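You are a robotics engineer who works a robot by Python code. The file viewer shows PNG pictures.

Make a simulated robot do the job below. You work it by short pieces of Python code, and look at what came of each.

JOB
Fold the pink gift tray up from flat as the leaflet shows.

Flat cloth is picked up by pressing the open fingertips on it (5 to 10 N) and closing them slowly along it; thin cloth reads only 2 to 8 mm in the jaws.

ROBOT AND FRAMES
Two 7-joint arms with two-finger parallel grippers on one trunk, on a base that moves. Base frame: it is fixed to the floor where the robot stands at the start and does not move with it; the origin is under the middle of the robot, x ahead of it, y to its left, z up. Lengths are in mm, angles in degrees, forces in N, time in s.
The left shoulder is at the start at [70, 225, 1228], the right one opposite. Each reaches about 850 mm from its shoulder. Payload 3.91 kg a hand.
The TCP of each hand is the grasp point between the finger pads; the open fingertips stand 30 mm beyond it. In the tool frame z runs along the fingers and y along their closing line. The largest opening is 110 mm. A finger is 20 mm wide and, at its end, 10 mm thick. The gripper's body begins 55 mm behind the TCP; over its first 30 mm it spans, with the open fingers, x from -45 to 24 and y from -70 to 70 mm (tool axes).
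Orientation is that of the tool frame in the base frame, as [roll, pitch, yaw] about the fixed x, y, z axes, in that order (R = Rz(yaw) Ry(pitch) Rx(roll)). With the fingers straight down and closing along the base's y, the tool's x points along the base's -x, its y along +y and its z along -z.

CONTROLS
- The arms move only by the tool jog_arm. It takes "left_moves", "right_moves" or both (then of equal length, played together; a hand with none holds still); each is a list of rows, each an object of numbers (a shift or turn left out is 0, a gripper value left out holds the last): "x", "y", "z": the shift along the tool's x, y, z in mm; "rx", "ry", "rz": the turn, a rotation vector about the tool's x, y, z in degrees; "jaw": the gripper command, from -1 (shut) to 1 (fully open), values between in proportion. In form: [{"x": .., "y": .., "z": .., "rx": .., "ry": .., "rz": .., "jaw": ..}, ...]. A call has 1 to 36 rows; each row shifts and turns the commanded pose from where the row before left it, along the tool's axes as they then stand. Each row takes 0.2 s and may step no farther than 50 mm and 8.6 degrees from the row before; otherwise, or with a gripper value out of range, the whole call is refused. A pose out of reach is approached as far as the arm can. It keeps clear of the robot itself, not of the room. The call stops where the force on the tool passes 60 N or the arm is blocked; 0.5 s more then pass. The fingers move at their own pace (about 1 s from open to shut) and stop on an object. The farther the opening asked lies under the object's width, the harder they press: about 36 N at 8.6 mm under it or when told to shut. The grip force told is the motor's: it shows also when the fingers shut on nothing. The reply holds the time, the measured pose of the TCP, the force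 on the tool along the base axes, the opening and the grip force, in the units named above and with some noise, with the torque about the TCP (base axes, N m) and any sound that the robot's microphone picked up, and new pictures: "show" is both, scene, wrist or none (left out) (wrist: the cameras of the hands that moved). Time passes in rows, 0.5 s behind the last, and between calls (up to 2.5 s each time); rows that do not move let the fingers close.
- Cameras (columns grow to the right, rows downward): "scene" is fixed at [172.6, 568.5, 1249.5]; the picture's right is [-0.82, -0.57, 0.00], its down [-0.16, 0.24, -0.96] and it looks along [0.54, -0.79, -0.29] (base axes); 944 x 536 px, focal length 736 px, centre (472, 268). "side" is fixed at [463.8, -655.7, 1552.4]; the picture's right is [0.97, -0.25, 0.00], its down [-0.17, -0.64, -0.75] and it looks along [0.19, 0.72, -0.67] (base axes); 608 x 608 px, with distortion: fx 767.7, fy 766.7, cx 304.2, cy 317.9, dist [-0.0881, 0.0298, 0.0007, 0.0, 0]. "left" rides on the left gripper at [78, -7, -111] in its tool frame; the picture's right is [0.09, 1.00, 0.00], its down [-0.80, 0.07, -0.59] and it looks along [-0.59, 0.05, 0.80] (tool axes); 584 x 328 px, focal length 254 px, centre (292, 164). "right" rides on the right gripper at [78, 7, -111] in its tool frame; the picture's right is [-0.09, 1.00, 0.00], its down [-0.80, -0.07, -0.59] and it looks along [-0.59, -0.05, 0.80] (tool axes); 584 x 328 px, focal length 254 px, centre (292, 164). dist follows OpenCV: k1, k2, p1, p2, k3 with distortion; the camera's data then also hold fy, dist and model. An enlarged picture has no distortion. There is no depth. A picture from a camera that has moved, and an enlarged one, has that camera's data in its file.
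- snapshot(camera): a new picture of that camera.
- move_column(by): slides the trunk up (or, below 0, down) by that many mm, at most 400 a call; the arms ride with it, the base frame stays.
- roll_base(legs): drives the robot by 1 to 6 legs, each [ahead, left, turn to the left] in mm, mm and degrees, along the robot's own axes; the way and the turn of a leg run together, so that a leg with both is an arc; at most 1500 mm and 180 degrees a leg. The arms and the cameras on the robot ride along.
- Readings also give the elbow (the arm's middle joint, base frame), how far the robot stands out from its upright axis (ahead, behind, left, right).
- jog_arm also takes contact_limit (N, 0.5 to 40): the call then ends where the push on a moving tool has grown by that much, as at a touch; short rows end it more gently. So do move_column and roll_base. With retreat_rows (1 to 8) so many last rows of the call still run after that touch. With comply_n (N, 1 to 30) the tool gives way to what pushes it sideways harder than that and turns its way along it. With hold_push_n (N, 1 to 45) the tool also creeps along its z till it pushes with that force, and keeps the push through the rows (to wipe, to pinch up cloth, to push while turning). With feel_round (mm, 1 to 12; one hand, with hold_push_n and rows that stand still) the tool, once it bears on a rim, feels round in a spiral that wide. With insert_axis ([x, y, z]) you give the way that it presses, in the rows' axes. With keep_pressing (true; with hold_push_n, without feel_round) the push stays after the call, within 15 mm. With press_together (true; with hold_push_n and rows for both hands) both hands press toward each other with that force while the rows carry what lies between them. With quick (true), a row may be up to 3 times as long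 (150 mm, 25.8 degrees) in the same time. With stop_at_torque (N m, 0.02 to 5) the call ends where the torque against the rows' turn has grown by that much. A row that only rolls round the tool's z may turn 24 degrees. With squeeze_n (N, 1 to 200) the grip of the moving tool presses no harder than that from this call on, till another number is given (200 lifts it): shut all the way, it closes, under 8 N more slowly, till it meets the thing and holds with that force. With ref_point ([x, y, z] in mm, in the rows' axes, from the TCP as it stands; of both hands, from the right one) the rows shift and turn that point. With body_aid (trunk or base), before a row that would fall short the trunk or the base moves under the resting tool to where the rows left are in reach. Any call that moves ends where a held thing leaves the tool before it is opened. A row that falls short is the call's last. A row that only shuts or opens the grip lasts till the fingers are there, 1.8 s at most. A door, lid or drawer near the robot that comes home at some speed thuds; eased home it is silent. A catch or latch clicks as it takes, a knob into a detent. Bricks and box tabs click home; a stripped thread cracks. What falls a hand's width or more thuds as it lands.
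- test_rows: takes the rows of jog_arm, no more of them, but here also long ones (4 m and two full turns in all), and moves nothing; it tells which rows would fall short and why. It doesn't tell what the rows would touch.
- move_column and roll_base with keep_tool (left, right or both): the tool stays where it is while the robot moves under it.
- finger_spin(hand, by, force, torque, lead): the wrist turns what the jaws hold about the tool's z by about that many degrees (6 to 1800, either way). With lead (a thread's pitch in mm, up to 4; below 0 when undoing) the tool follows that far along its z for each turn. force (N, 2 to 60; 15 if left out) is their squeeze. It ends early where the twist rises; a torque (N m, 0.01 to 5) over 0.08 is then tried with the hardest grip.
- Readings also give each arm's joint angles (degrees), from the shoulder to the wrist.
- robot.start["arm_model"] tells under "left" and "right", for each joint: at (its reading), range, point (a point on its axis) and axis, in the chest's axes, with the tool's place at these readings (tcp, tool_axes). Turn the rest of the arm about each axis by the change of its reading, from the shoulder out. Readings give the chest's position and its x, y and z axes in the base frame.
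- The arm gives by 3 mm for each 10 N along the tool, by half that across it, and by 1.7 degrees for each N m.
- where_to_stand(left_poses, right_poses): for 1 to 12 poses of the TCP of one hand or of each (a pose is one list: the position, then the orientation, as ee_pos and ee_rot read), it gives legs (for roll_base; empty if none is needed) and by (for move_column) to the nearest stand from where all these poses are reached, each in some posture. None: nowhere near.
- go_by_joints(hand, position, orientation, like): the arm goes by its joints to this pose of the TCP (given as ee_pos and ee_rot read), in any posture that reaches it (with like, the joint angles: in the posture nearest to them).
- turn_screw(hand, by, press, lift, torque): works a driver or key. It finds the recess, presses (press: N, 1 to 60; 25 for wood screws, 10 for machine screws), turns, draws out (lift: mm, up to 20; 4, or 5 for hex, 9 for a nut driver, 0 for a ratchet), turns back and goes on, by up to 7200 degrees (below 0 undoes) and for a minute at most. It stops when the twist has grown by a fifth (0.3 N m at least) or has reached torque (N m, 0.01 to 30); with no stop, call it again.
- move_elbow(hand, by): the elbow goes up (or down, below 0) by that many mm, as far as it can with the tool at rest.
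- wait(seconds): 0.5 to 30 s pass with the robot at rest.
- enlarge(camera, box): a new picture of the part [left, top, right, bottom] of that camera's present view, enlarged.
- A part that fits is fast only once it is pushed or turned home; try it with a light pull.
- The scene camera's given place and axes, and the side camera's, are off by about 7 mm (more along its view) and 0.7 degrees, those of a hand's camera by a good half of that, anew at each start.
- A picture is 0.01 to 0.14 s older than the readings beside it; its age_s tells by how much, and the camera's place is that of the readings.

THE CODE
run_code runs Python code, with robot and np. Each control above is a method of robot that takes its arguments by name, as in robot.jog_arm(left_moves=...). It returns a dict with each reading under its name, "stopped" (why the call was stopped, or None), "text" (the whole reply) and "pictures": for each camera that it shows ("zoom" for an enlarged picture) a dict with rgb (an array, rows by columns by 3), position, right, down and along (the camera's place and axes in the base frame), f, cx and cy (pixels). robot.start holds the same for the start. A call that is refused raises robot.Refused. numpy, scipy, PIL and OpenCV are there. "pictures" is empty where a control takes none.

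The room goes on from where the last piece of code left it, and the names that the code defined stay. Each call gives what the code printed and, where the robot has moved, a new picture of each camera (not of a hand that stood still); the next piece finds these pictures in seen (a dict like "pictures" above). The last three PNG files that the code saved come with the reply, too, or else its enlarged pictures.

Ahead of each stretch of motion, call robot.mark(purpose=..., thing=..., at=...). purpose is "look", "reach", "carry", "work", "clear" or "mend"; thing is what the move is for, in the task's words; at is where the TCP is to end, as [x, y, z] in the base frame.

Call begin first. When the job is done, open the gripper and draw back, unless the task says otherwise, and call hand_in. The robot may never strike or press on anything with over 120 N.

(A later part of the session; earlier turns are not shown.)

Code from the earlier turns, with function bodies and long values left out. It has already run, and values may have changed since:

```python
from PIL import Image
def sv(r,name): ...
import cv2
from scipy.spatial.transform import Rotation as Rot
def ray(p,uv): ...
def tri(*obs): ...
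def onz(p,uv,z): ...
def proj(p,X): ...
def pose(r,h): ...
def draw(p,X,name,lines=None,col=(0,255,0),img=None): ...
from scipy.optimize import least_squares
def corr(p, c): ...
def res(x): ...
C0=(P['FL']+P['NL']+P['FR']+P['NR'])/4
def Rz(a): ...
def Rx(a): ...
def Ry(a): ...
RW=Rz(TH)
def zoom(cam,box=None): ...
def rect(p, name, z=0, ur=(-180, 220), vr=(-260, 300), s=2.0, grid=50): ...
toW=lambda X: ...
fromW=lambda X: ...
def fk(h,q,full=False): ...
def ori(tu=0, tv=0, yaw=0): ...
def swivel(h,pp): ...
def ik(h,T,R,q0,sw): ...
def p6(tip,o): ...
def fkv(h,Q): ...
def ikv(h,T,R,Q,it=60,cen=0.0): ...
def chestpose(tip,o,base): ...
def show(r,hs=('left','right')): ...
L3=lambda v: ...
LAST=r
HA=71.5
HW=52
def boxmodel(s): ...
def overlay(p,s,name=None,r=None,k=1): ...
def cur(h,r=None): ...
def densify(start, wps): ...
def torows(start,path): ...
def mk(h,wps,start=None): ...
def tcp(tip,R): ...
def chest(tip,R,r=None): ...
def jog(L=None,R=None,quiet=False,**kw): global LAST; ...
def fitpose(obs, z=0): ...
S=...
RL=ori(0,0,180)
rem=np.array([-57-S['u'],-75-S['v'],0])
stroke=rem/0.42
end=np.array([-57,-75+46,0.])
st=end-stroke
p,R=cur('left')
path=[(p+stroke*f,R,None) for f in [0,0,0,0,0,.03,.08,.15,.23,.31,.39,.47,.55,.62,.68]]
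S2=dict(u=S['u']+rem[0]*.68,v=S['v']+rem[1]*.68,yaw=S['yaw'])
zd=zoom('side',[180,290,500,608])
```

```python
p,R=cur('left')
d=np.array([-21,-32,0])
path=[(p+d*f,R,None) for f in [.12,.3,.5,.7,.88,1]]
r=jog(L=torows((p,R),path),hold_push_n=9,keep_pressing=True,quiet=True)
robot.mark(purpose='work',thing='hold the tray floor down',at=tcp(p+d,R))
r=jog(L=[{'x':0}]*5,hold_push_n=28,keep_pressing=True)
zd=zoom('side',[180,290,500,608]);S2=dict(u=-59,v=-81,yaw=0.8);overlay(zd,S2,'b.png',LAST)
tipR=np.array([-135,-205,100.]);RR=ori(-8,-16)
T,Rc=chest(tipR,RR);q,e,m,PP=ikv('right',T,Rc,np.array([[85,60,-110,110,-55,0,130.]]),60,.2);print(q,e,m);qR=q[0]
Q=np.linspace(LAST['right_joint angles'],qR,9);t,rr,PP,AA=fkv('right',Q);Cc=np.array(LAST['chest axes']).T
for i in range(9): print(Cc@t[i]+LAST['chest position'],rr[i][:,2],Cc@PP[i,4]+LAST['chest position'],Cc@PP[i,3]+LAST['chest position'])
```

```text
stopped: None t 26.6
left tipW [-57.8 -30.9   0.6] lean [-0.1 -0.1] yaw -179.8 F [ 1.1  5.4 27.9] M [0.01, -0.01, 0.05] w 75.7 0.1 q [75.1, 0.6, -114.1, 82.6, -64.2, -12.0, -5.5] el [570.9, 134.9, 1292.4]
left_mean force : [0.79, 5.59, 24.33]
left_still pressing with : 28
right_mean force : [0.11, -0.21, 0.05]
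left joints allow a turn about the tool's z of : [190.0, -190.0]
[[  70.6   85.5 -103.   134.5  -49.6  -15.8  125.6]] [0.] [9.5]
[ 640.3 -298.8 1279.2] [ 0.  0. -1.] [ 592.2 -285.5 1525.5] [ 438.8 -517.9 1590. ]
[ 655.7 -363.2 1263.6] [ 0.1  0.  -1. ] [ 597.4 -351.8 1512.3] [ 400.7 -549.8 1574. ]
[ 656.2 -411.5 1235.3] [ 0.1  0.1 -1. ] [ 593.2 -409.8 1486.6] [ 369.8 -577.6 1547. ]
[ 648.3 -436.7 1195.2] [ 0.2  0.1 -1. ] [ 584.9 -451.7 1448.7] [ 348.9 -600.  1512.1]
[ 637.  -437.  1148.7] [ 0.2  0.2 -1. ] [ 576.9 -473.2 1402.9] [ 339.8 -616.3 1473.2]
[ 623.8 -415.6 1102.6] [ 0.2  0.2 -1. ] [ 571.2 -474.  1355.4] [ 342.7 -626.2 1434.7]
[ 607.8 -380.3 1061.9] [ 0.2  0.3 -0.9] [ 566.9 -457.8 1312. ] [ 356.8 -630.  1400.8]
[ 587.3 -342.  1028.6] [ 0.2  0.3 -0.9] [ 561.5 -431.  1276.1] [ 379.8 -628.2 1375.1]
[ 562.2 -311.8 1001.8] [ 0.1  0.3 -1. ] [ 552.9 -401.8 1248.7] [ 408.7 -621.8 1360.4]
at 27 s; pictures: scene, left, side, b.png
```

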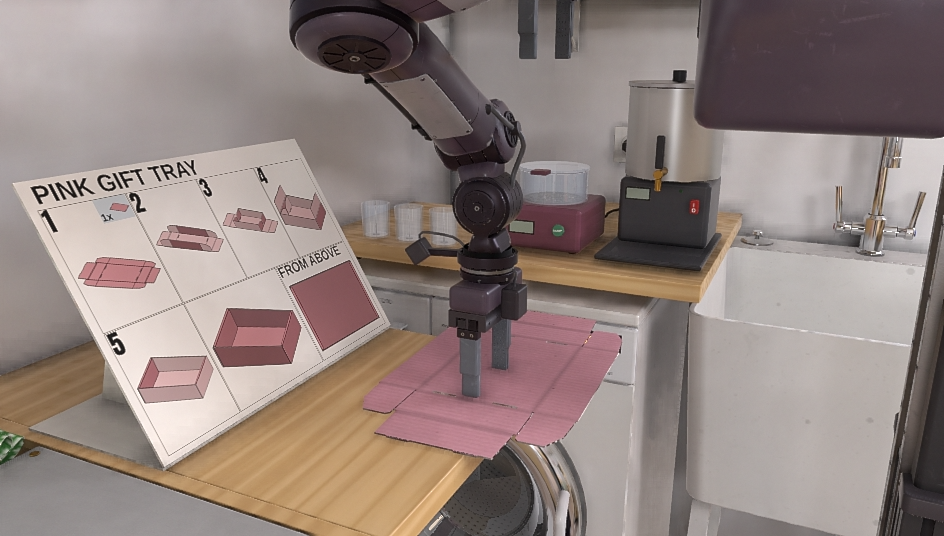

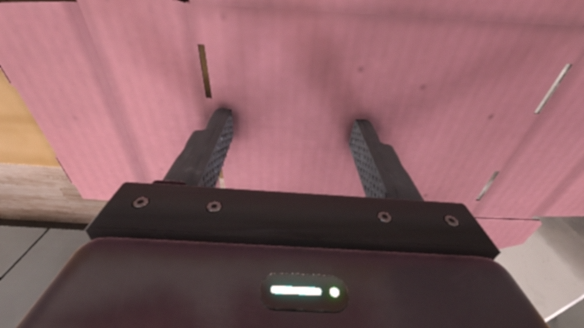

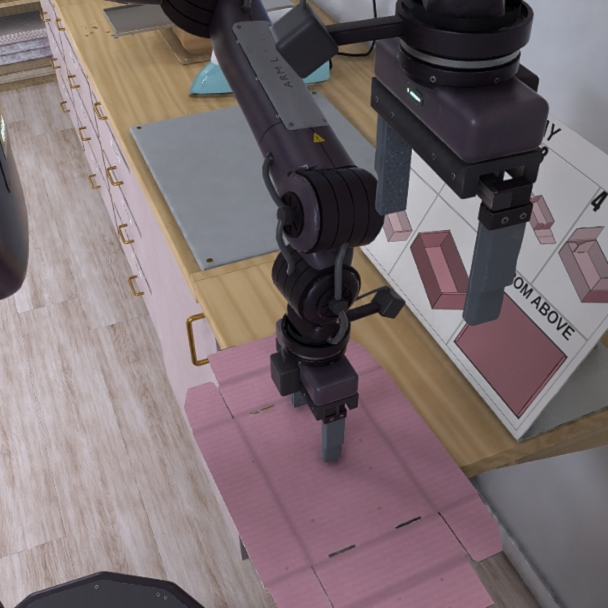

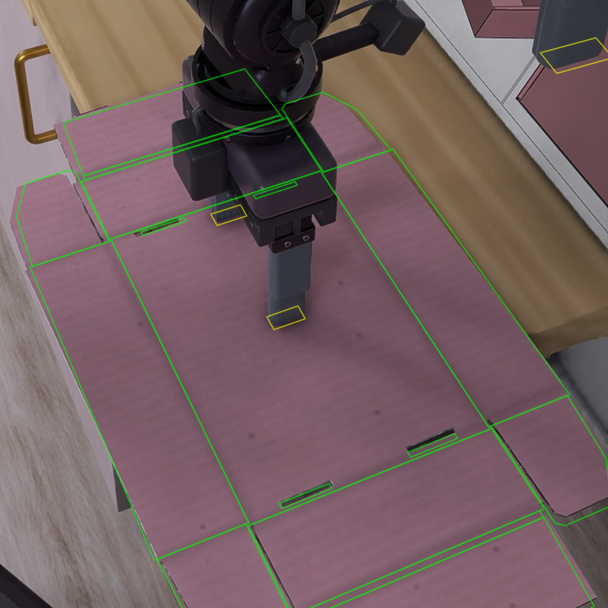

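```python
S=fitpose([(zd,(307,494),(-38,-101)),(zd,(431,440),(38,-101)),(zd,(250,523),(-72.3,-104.5)),(zd,(489,422),(72.3,-104.5)),(zd,(104,242),(-72.3,104.5)),(zd,(157,228),(-38,101))])
def p6(tip,R): return tcp(tip,R),L3(Rot.from_matrix(RW@R).as_euler('xyz',degrees=True))
def BW(x,s=None):
    s=s or S;return np.array(x,float)@Rz(s['yaw']).T+[s['u'],s['v'],0]
def oB(tu=0,tv=0,yaw=0,s=None): return Rz((s or S)['yaw'])@ori(tu,tv,yaw)
robot.mark(purpose='reach',thing='near long wall of the tray',at=tcp(BW([-122,-85,-22]),oB(-25,-20)))
pp,oo=p6(tipR,RR)
r=robot.go_by_joints(hand='right',position=pp,orientation=oo,like=L3(qR));LAST=r;show(r)
zr1=zoom('right');R_R1=LAST;overlay(zr1,S,'a.png',LAST,2)
zs2=zoom('scene',[350,220,720,470]);overlay(zs2,S,'b.png',LAST);
```

```text
pose [-60.5 -79.    2.3] res [-0.1  0.2  0.4 -0.3 -0.2 -0.9  0.1 -0.2 -0.4  0.7  0.2  0.5]
stopped: None t 31.0
left tipW [-57.8 -31.2   0.6] lean [ 0.  -0.1] yaw -179.8 F [-0.5  5.7 27.6] M [0.04, 0.04, 0.03] w 75.7 0.0 q [75.0, 0.5, -114.2, 82.3, -64.0, -11.8, -5.7] el [570.9, 134.9, 1292.4]
right tipW [-134.4 -206.1   99.4] lean [ -8.3 -16. ] yaw 2.3 F [-0.3 -0.5 -0.3] M [-0.03, -0.02, -0.02] w 110.0 0.2 q [64.5, 85.7, -97.1, 134.8, -49.6, -16.6, 125.4] el [406.5, -623.3, 1359.7]
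left_still pressing with : 28
at 31 s; pictures: scene, right, side, a.png, b.png
```

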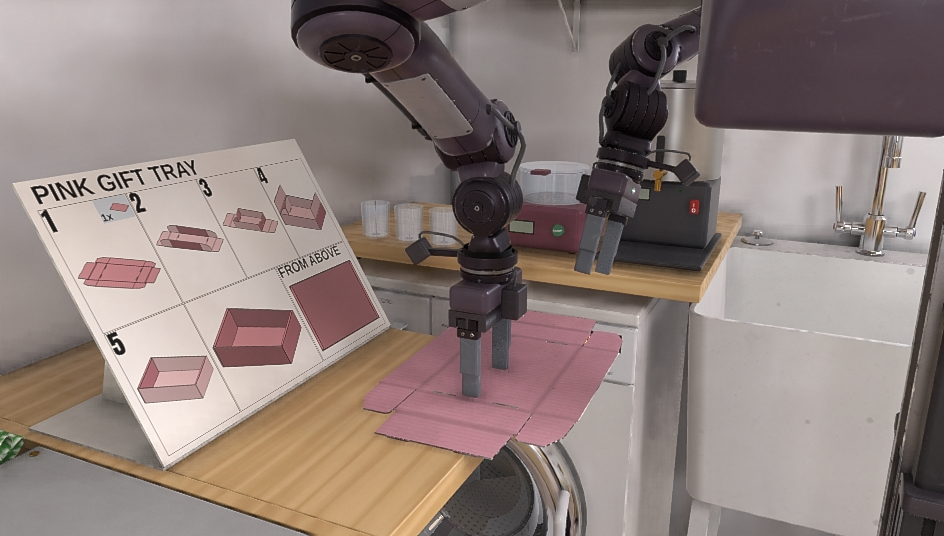

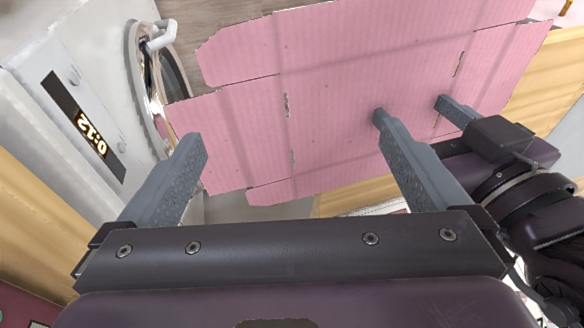

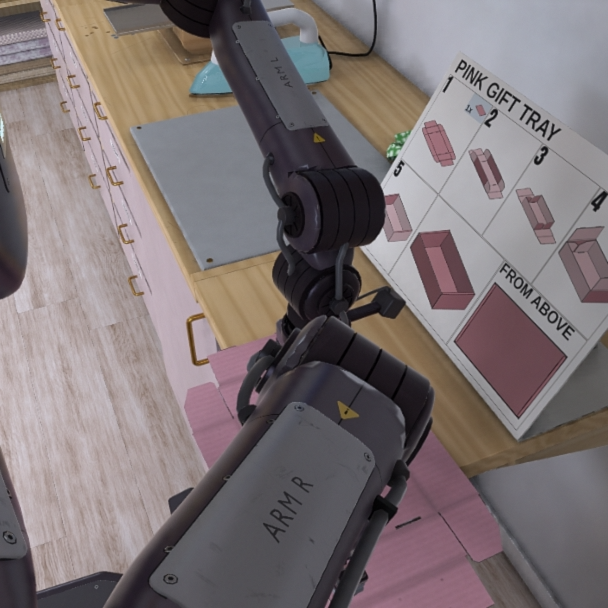

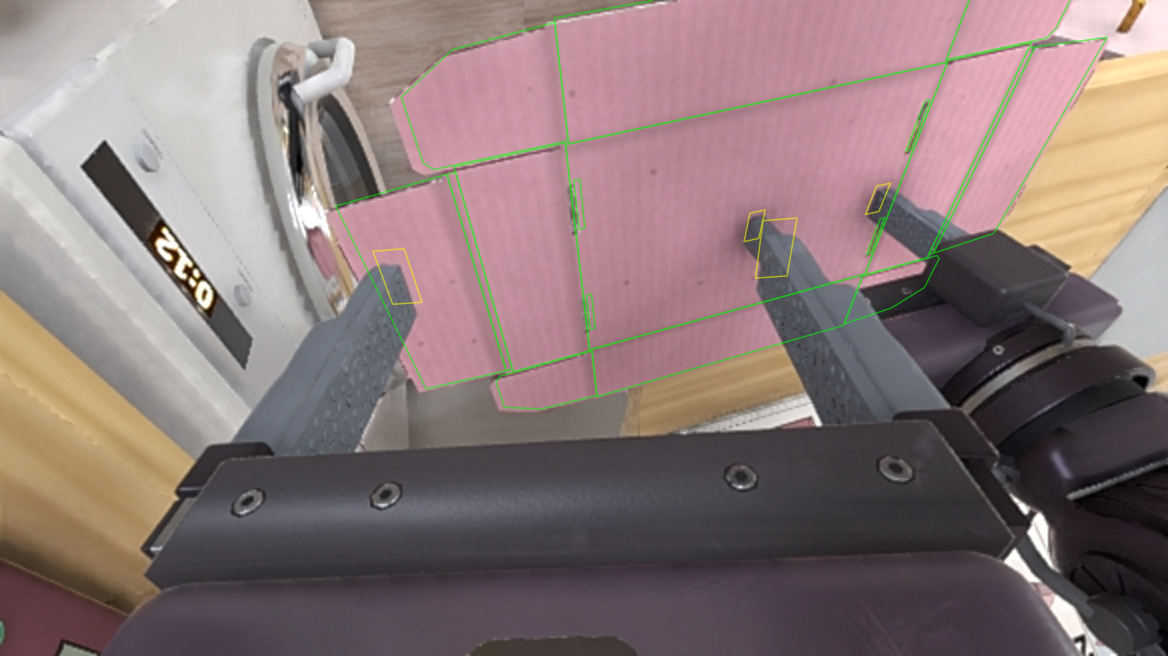

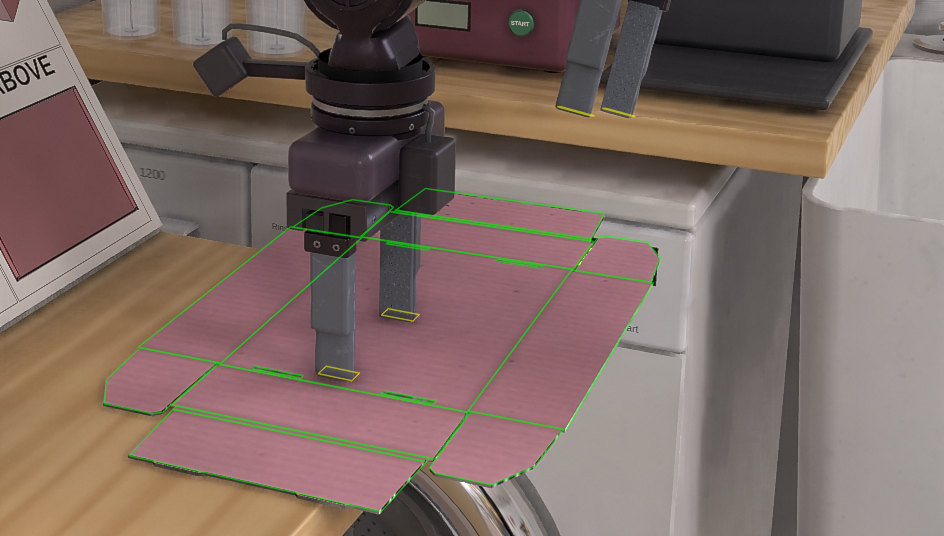

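```python
Z0=0.5
def wallpose(sa,th,beta,d,b=-86,tv=-20,out=0):
    t=np.radians(th);be=np.radians(beta)
    E=np.array([HA+HW*np.cos(t)+1.5*np.sin(t),HW*np.sin(t)-1.5*np.cos(t)+Z0])
    c=E-d*(np.array([np.sin(be),np.cos(be)]) if 90-th>beta else np.array([np.cos(t),np.sin(t)]))
    c=c+(10+out)*np.array([np.cos(be),-np.sin(be)])
    return BW([sa*c[0],b,c[1]]),oB(sa*beta,tv)
def wallpath(sa,b0,b1,thmax,**k):
    ths=np.r_[np.linspace(-6,thmax-5,14),thmax]
    return [wallpose(sa,th,np.interp(th,[30,90],[b0,b1]),np.interp(th,[0,40],[24,16]),**k)+(0,) for th in ths]
def simik(h,path,verbose=False):
    q=np.array([LAST[h+'_joint angles']],float);o=[]
    for p,R,w in path:
        T,Rc=chest(p,R);q,e,m,PP=ikv(h,T,Rc,q,14,.1);o.append((e[0],m[0]))
        if verbose: print(np.round(q[0]),e,m)
    o=np.array(o);return 'max err %.1f min margin %.0f'%(o[:,0].max(),o[:,1].min())
st=cur('right')
fold=wallpath(-1,28,5,112)
p0,R0,_=fold[0]
app=densify(st,[(BW([-133,-100,30]),oB(-18,-19),0,18),(BW([-138,-88,-8]),oB(-26,-20),0,16),(BW([-133,-86,-26]),R0,0,12),(p0,R0,0,12)])
print(len(app),len(fold),simik('right',app+fold));print(robot.test_rows(right_moves=torows(st,app+fold))['text'])
print(np.array([(p-BW([0,0,0]))@Rz(S['yaw']) for p,_,_ in app+fold]))
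```

```text
13 15 max err 0.0 min margin 9
every row is in reach
[[ -87.9 -120.1   87.8]
 [ -96.9 -116.    76.3]
 [-105.9 -112.    64.7]
 [-115.  -108.    53.1]
 [-124.  -104.    41.6]
 [-133.  -100.    30. ]
 [-134.7  -96.    17.3]
 [-136.3  -92.     4.7]
 [-138.   -88.    -8. ]
 [-135.5  -87.   -17. ]
 [-133.   -86.   -26. ]
 [-126.8  -86.   -29.2]
 [-120.6  -86.   -32.3]
 [-120.6  -86.   -32.3]
 [-121.3  -86.   -24. ]
 [-121.4  -86.   -14.6]
 [-120.3  -86.    -5.4]
 [-118.1  -86.     3.4]
 [-115.7  -86.    11.7]
 [-111.9  -86.    18.4]
 [-107.1  -86.    23.8]
 [-101.5  -86.    28.3]
 [ -95.3  -86.    31.9]
 [ -88.7  -86.    34.3]
 [ -83.2  -86.    35.6]
 [ -77.7  -86.    35.5]
 [ -72.4  -86.    34.5]
 [ -69.4  -86.    33.6]]
at 31 s; pictures: scene, side
```

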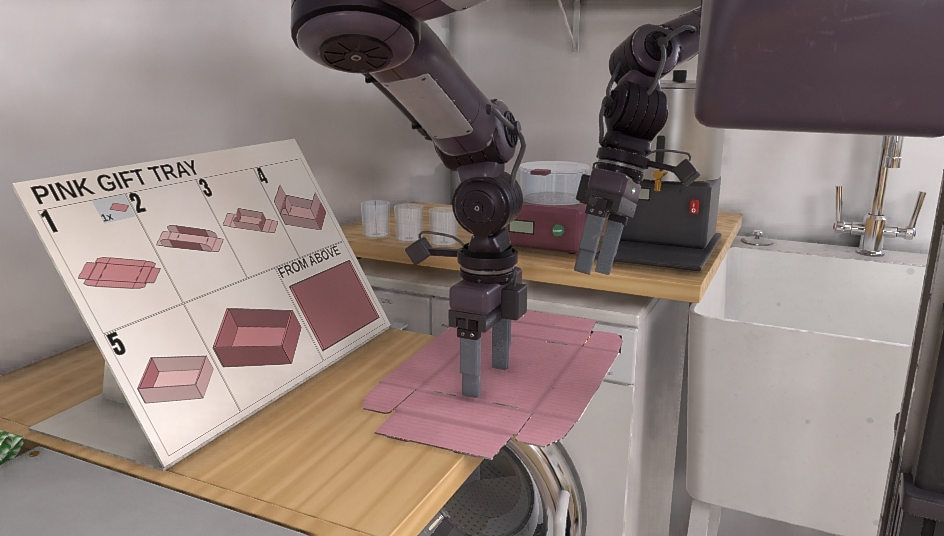

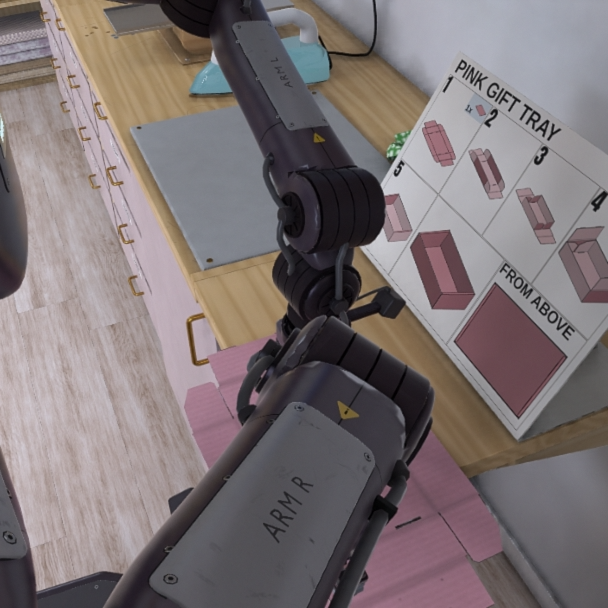

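```python
app=densify(st,[(BW([-137,-100,30]),oB(-18,-19),0,19),(BW([-143,-88,-8]),oB(-26,-20),0,16),(BW([-135,-86,-26]),R0,0,12),(p0,R0,0,12)])
robot.mark(purpose='reach',thing='near long wall of the tray',at=tcp(p0,R0))
r=jog(R=torows(st,app));print(p0)
robot.mark(purpose='work',thing='fold the near long wall up',at=tcp(*fold[-1][:2]))
r=jog(R=torows(cur('right'),fold[1:]),contact_limit=18);print(fold[-1][0]);show(r,['left'])
S['N']=112
overlay(zoom('left'),S,'a.png',LAST,2)
overlay(zoom('scene',[350,260,680,470]),S,'b.png',LAST);
```

```text
stopped: None t 34.0
right tipW [-177.6 -169.8  -30.4] lean [-27.  -20.9] yaw 10.5 F [-0.4  0.1 -0.4] M [0.03, -0.01, 0.03] w 0.0 28.1 q [38.4, 71.9, -120.0, 120.1, 21.2, -26.4, 79.5] el [424.9, -601.3, 1288.1]
left_still pressing with : 28
right joints allow a turn about the tool's z of : [90.0, -250.0]
[-177.6 -169.7  -32.3]
stopped: None t 38.8
right tipW [-128.2 -165.7   33.3] lean [ -3.8 -20.2] yaw 4.7 F [-2.6  0.8  0.6] M [0.0, 0.09, 0.01] w 0.0 28.2 q [61.5, 71.8, -104.6, 122.3, -40.4, -15.0, 121.2] el [461.9, -597.1, 1321.7]
left_still pressing with : 28
right joints allow a turn about the tool's z of : [50.0, -300.0]
[-126.4 -167.7   33.6]
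stopped: None t 38.8
left tipW [-57.9 -31.6   0.2] lean [-0.1 -0.1] yaw -179.8 F [ 0.7  4.6 25.8] M [0.02, -0.01, 0.17] w 75.7 0.1 q [75.0, 0.5, -114.2, 82.2, -64.1, -11.8, -5.6] el [570.9, 134.9, 1292.4]
left_still pressing with : 28
right joints allow a turn about the tool's z of : [50.0, -300.0]
at 39 s; pictures: scene, right, side, a.png, b.png
```

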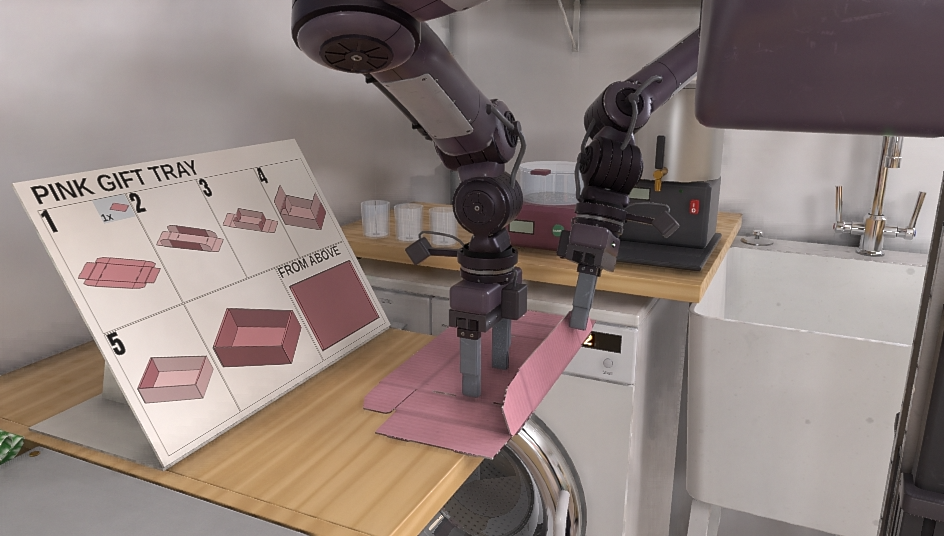

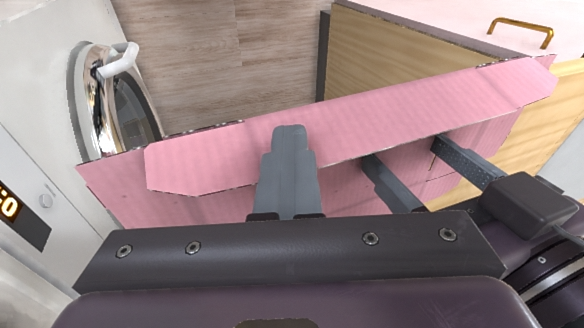

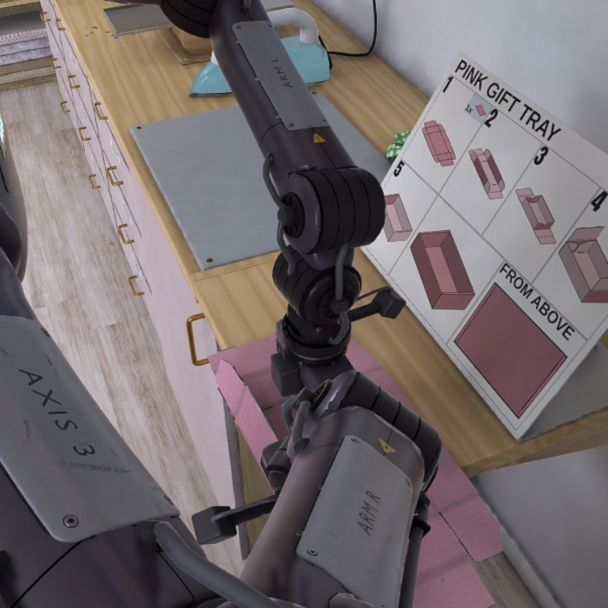

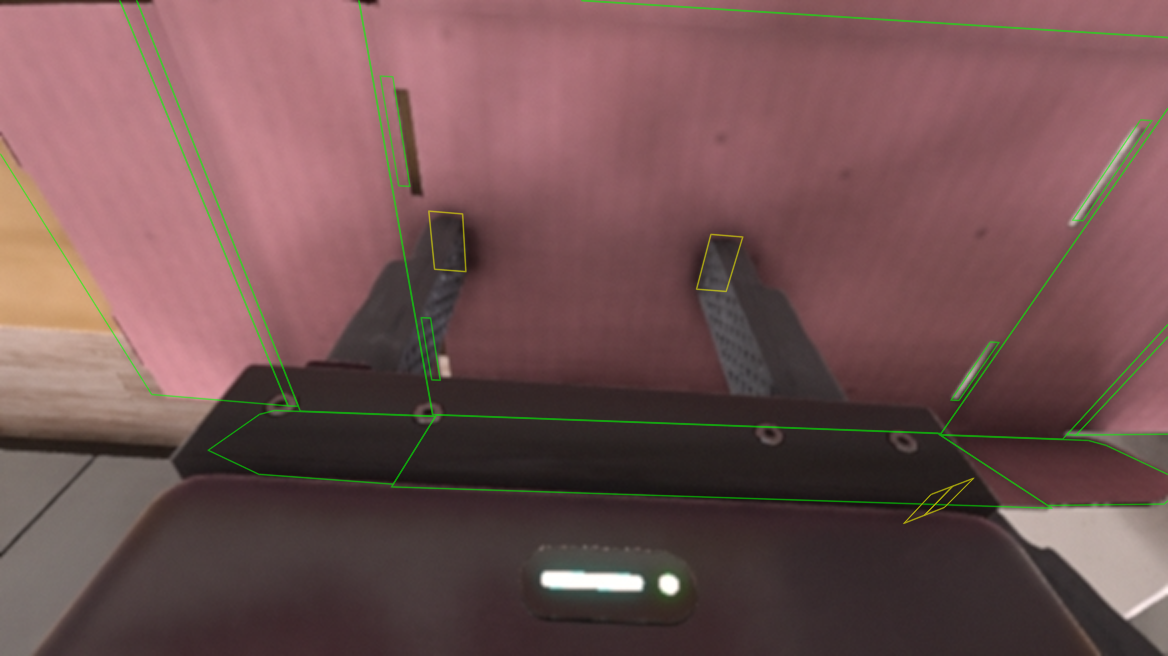

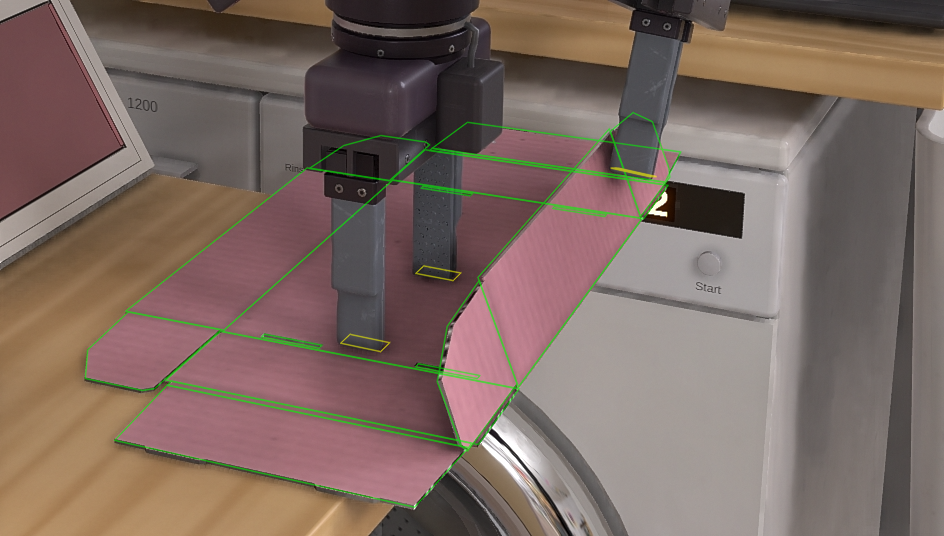

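```python
tgt=BW([-93,-88,46]);Rt=oB(-3,-20)
robot.mark(purpose='clear',thing='near long wall of the tray',at=tcp(tgt,Rt))
r=jog(R=mk('right',[(BW([-80,-86,39]),oB(-4,-20),0,12),(tgt,Rt,0,10)]))
def multi(p,states,name,k=1,keys=None):
    im=np.ascontiguousarray(np.asarray(p['rgb']).astype('uint8'))
    if k!=1: im=cv2.resize(im,None,fx=k,fy=k,interpolation=cv2.INTER_CUBIC)
    ov=im.copy();cols=[(0,255,0),(0,255,255),(255,255,0),(0,0,255)]
    for s,c in zip(states,cols):
        for n,v in boxmodel(s).items():
            if keys and n not in keys: continue
            U=proj(p,fromW(v))*k-.5;cv2.polylines(ov,[np.round(U*16).astype(np.int32)],True,c,1,cv2.LINE_AA,4)
    Image.fromarray(cv2.addWeighted(im,.5,ov,.5,0)).save(name)
zs=zoom('scene',[420,300,680,470]);multi(zs,[dict(S,N=a) for a in(90,80,70)],'a.png',keys=['N','NL','NR'])
```

```text
stopped: None t 39.8
right tipW [-149.3 -171.2   43.8] lean [ -2.5 -20. ] yaw 3.2 F [-0.3 -0.1 -0.1] M [-0.02, 0.02, 0.01] w 0.0 28.5 q [61.5, 75.5, -104.3, 126.3, -42.4, -15.1, 122.7] el [448.1, -605.3, 1330.2]
left_still pressing with : 28
right joints allow a turn about the tool's z of : [50.0, -300.0]
at 40 s; pictures: scene, right, side, a.png
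```

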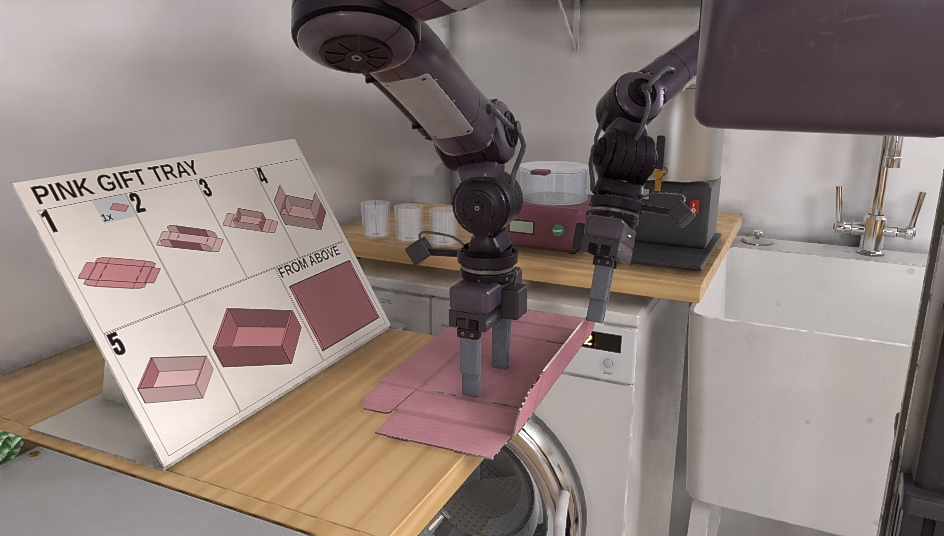

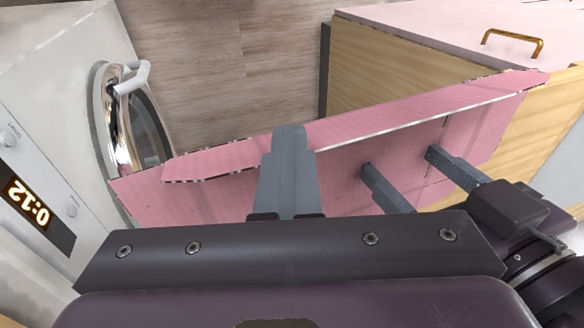

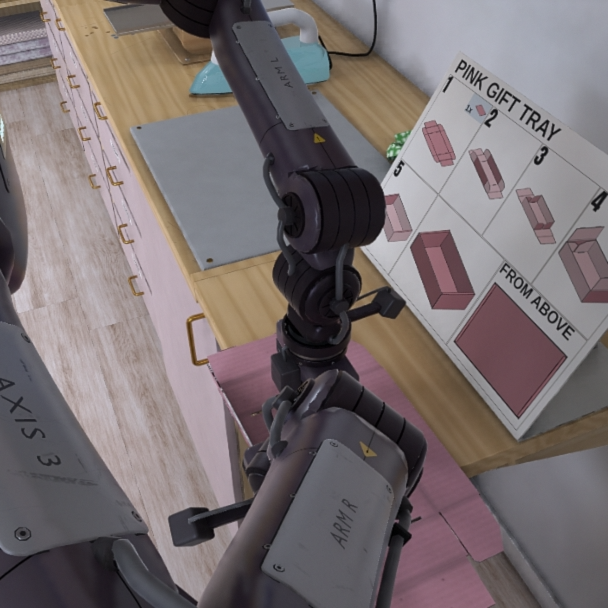

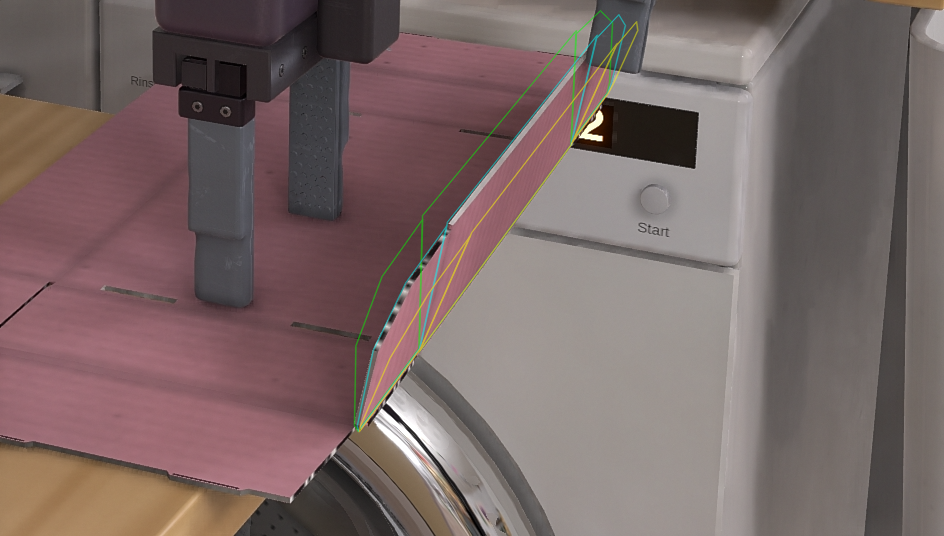

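```python
tgt=BW([-106,-88,43]);Rt=oB(-3,-20)
robot.mark(purpose='clear',thing='near long wall of the tray',at=tcp(tgt,Rt))
r=jog(R=mk('right',[(tgt,Rt,0,8)]))
zs=zoom('scene',[420,300,680,470]);multi(zs,[dict(S,N=a) for a in(80,70,60)],'a.png',keys=['N','NL','NR'])
r=robot.wait(seconds=4);show(r)
zs=zoom('scene',[420,300,680,470]);multi(zs,[dict(S,N=a) for a in(80,70,60)],'b.png',keys=['N','NL','NR'])
```

```text
stopped: None t 40.6
right tipW [-163.7 -171.3   44.5] lean [ -2.5 -19.9] yaw 3.2 F [-1.2 -0.5  1.1] M [0.01, 0.01, 0.02] w 0.0 28.3 q [60.4, 77.3, -104.8, 128.1, -41.3, -16.3, 121.7] el [439.4, -610.1, 1336.0]
left_still pressing with : 28
right joints allow a turn about the tool's z of : [50.0, -290.0]
stopped: None t 44.6
left tipW [-57.2 -32.6   0. ] lean [-0.1 -0. ] yaw -179.8 F [ 0.7  3.9 26.5] M [0.05, 0.01, 0.17] w 75.7 0.0 q [75.0, 0.5, -114.1, 82.3, -64.1, -11.8, -5.6] el [570.9, 134.9, 1292.4]
right tipW [-163.6 -171.1   44.5] lean [ -2.4 -20. ] yaw 3.4 F [-0.1 -0.6 -0.4] M [0.03, 0.07, 0.01] w 0.0 27.8 q [60.4, 77.2, -104.8, 128.1, -41.4, -16.2, 121.7] el [435.9, -607.8, 1335.6]
left_mean force : [-0.61, 4.59, 26.97]
left_still pressing with : 28
right_mean force : [-0.64, -0.25, -0.14]
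at 45 s; pictures: scene, right, side, a.png, b.png
```

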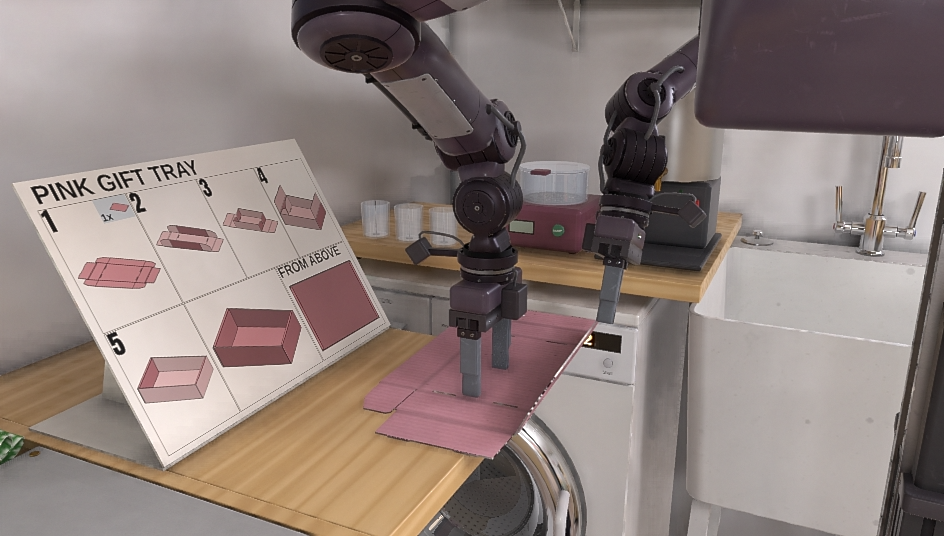

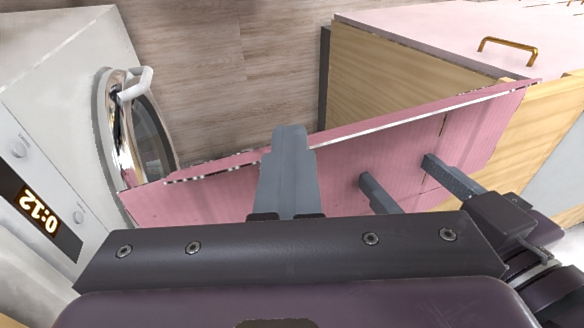

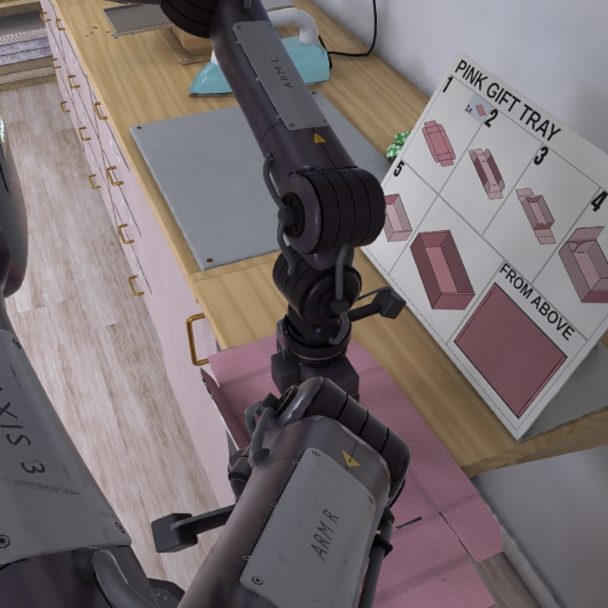

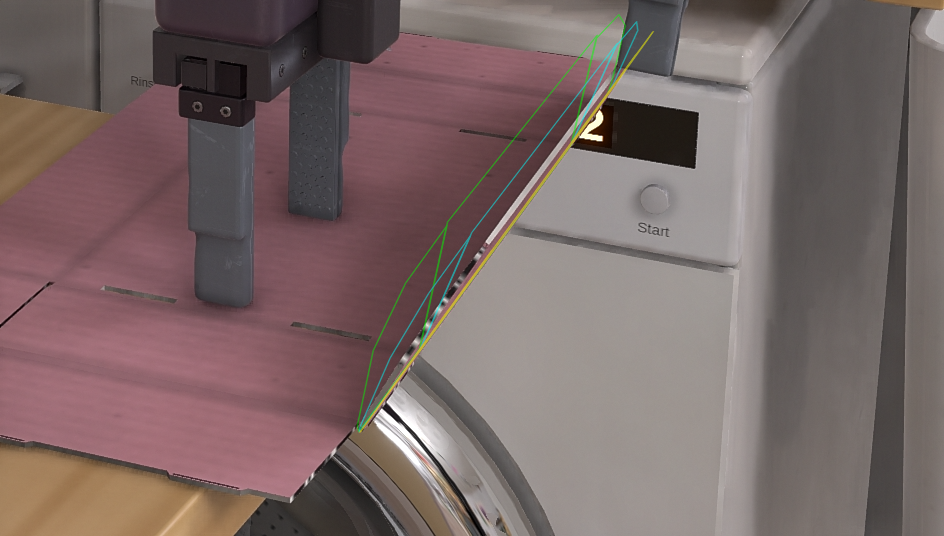

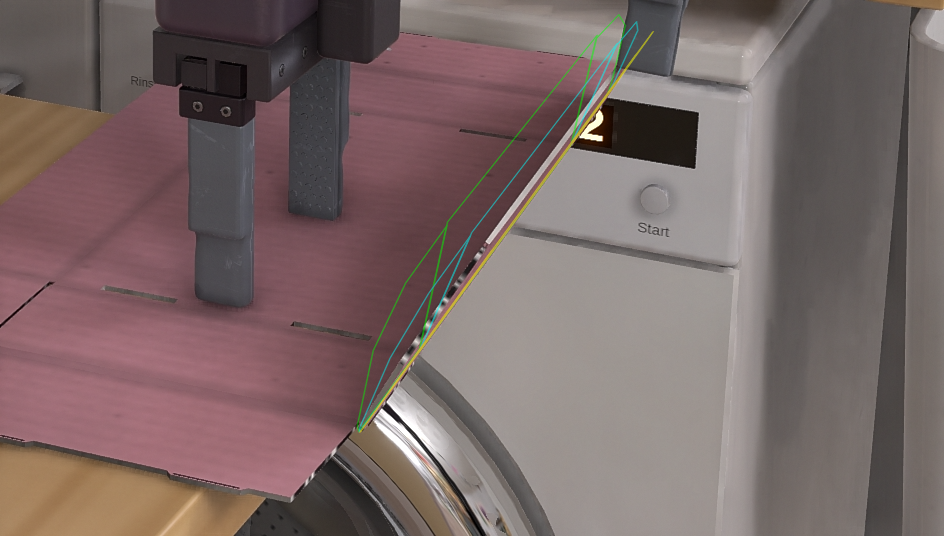

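```python
tgt=BW([-126,-88,22]);Rt=oB(-8,-20)
robot.mark(purpose='clear',thing='near long wall of the tray',at=tcp(tgt,Rt))
r=jog(R=mk('right',[(BW([-117,-88,34]),oB(-5,-20),0,9),(tgt,Rt,0,9)]))
zs=zoom('scene',[420,300,680,470]);multi(zs,[dict(S,N=a) for a in(60,50,40,30)],'a.png',keys=['N','NL','NR'])
r=robot.wait(seconds=2);show(r)
zs=zoom('scene',[420,300,680,470]);multi(zs,[dict(S,N=a) for a in(60,50,40,30)],'b.png',keys=['N','NL','NR'])
```

```text
stopped: None t 45.9
right tipW [-183.3 -171.4   21.5] lean [ -6.7 -20.3] yaw 5.5 F [-0.4 -0.4  0. ] M [0.05, 0.0, -0.02] w 0.0 28.4 q [54.3, 79.4, -108.7, 128.7, -28.5, -21.4, 111.2] el [429.5, -614.4, 1332.4]
left_still pressing with : 28
right joints allow a turn about the tool's z of : [60.0, -280.0]
stopped: None t 47.9
left tipW [-57.2 -32.7   0. ] lean [-0.1 -0. ] yaw -179.9 F [ 0.1  4.  26.6] M [0.06, 0.01, 0.12] w 75.7 0.0 q [75.0, 0.5, -114.1, 82.3, -64.0, -11.8, -5.6] el [570.9, 134.9, 1292.4]
right tipW [-183.3 -171.2   21.4] lean [ -6.7 -20.3] yaw 5.3 F [0.  0.3 0.4] M [-0.02, 0.02, 0.01] w 0.0 27.9 q [54.3, 79.4, -108.7, 128.7, -28.5, -21.4, 111.2] el [429.5, -614.4, 1332.4]
left_mean force : [-0.6, 4.36, 26.96]
left_still pressing with : 28
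right_mean force : [-0.04, 0.06, 0.16]
at 48 s; pictures: scene, right, side, a.png, b.png
```

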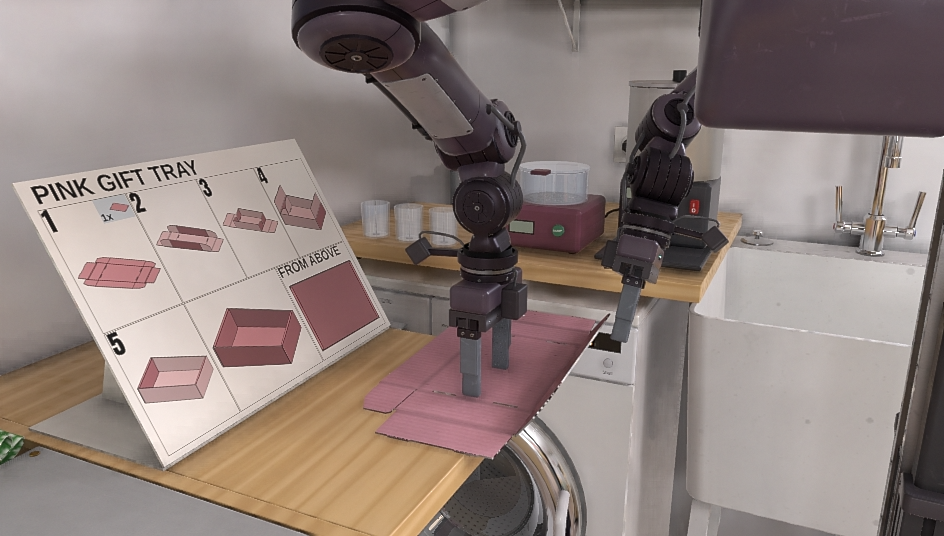

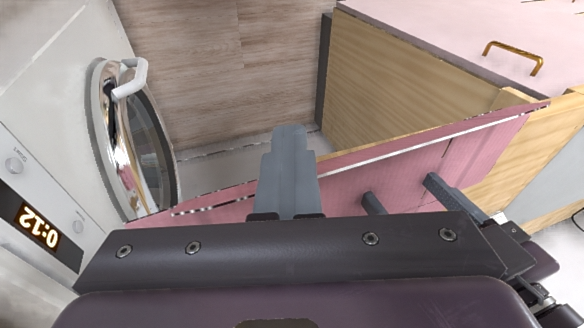

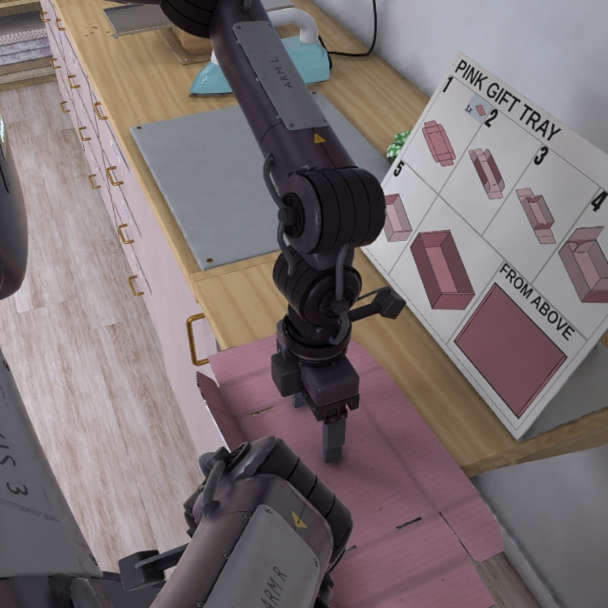

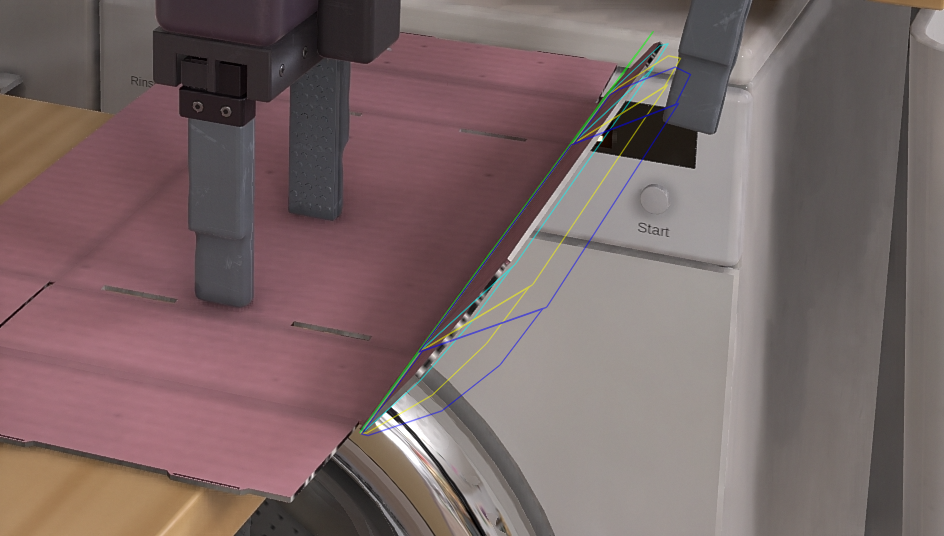

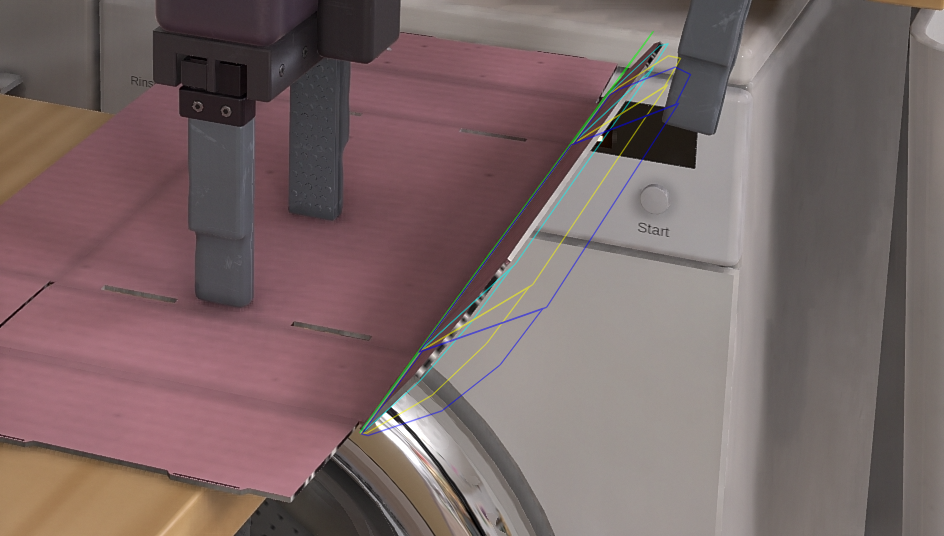

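```python
def wp2(sa,th,beta,d=15,**k):
    p,R=wallpose(sa,th,beta,d,**k);return (p+[0,0,np.interp(th,[90,130],[0,2.6])],R,0)
fold=[wp2(-1,th,np.interp(th,[40,90],[8,3]),d=np.interp(th,[40,70],[12,15])) for th in [42,54,66,78,90,102,114,126,138,149,158]]
robot.mark(purpose='work',thing='crease the near long wall well past upright',at=tcp(*fold[-1][:2]))
r=jog(R=torows(cur('right'),fold)+[{'x':0}]*4,contact_limit=12);print(fold[-1][0])
zs=zoom('scene',[420,300,680,470]);multi(zs,[dict(S,N=a) for a in(140,150,160)],'a.png',keys=['N','NL','NR'])
```

```text
stopped: stopped in row 12 (right hand): the force on the tool changed by as much as was asked; the commanded pose now lies on the row's line, as far along as the tool got t 52.3
right tipW [-107.9 -167.    24.1] lean [ -1.8 -20.4] yaw 3.4 F [-3.4 -0.5  3.6] M [-0.0, 0.11, -0.03] w 0.0 27.9 q [62.9, 68.0, -103.9, 116.7, -43.1, -10.7, 123.1] el [480.4, -586.5, 1314.6]
left_still pressing with : 28
right joints allow a turn about the tool's z of : [50.0, -300.0]
stopped in row 12 (right hand) : the force on the tool changed by as much as was asked; the commanded pose now lies on the row's line, as far along as the tool got
[-104.8 -166.8   17.8]
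at 52 s; pictures: scene, right, side, a.png
```

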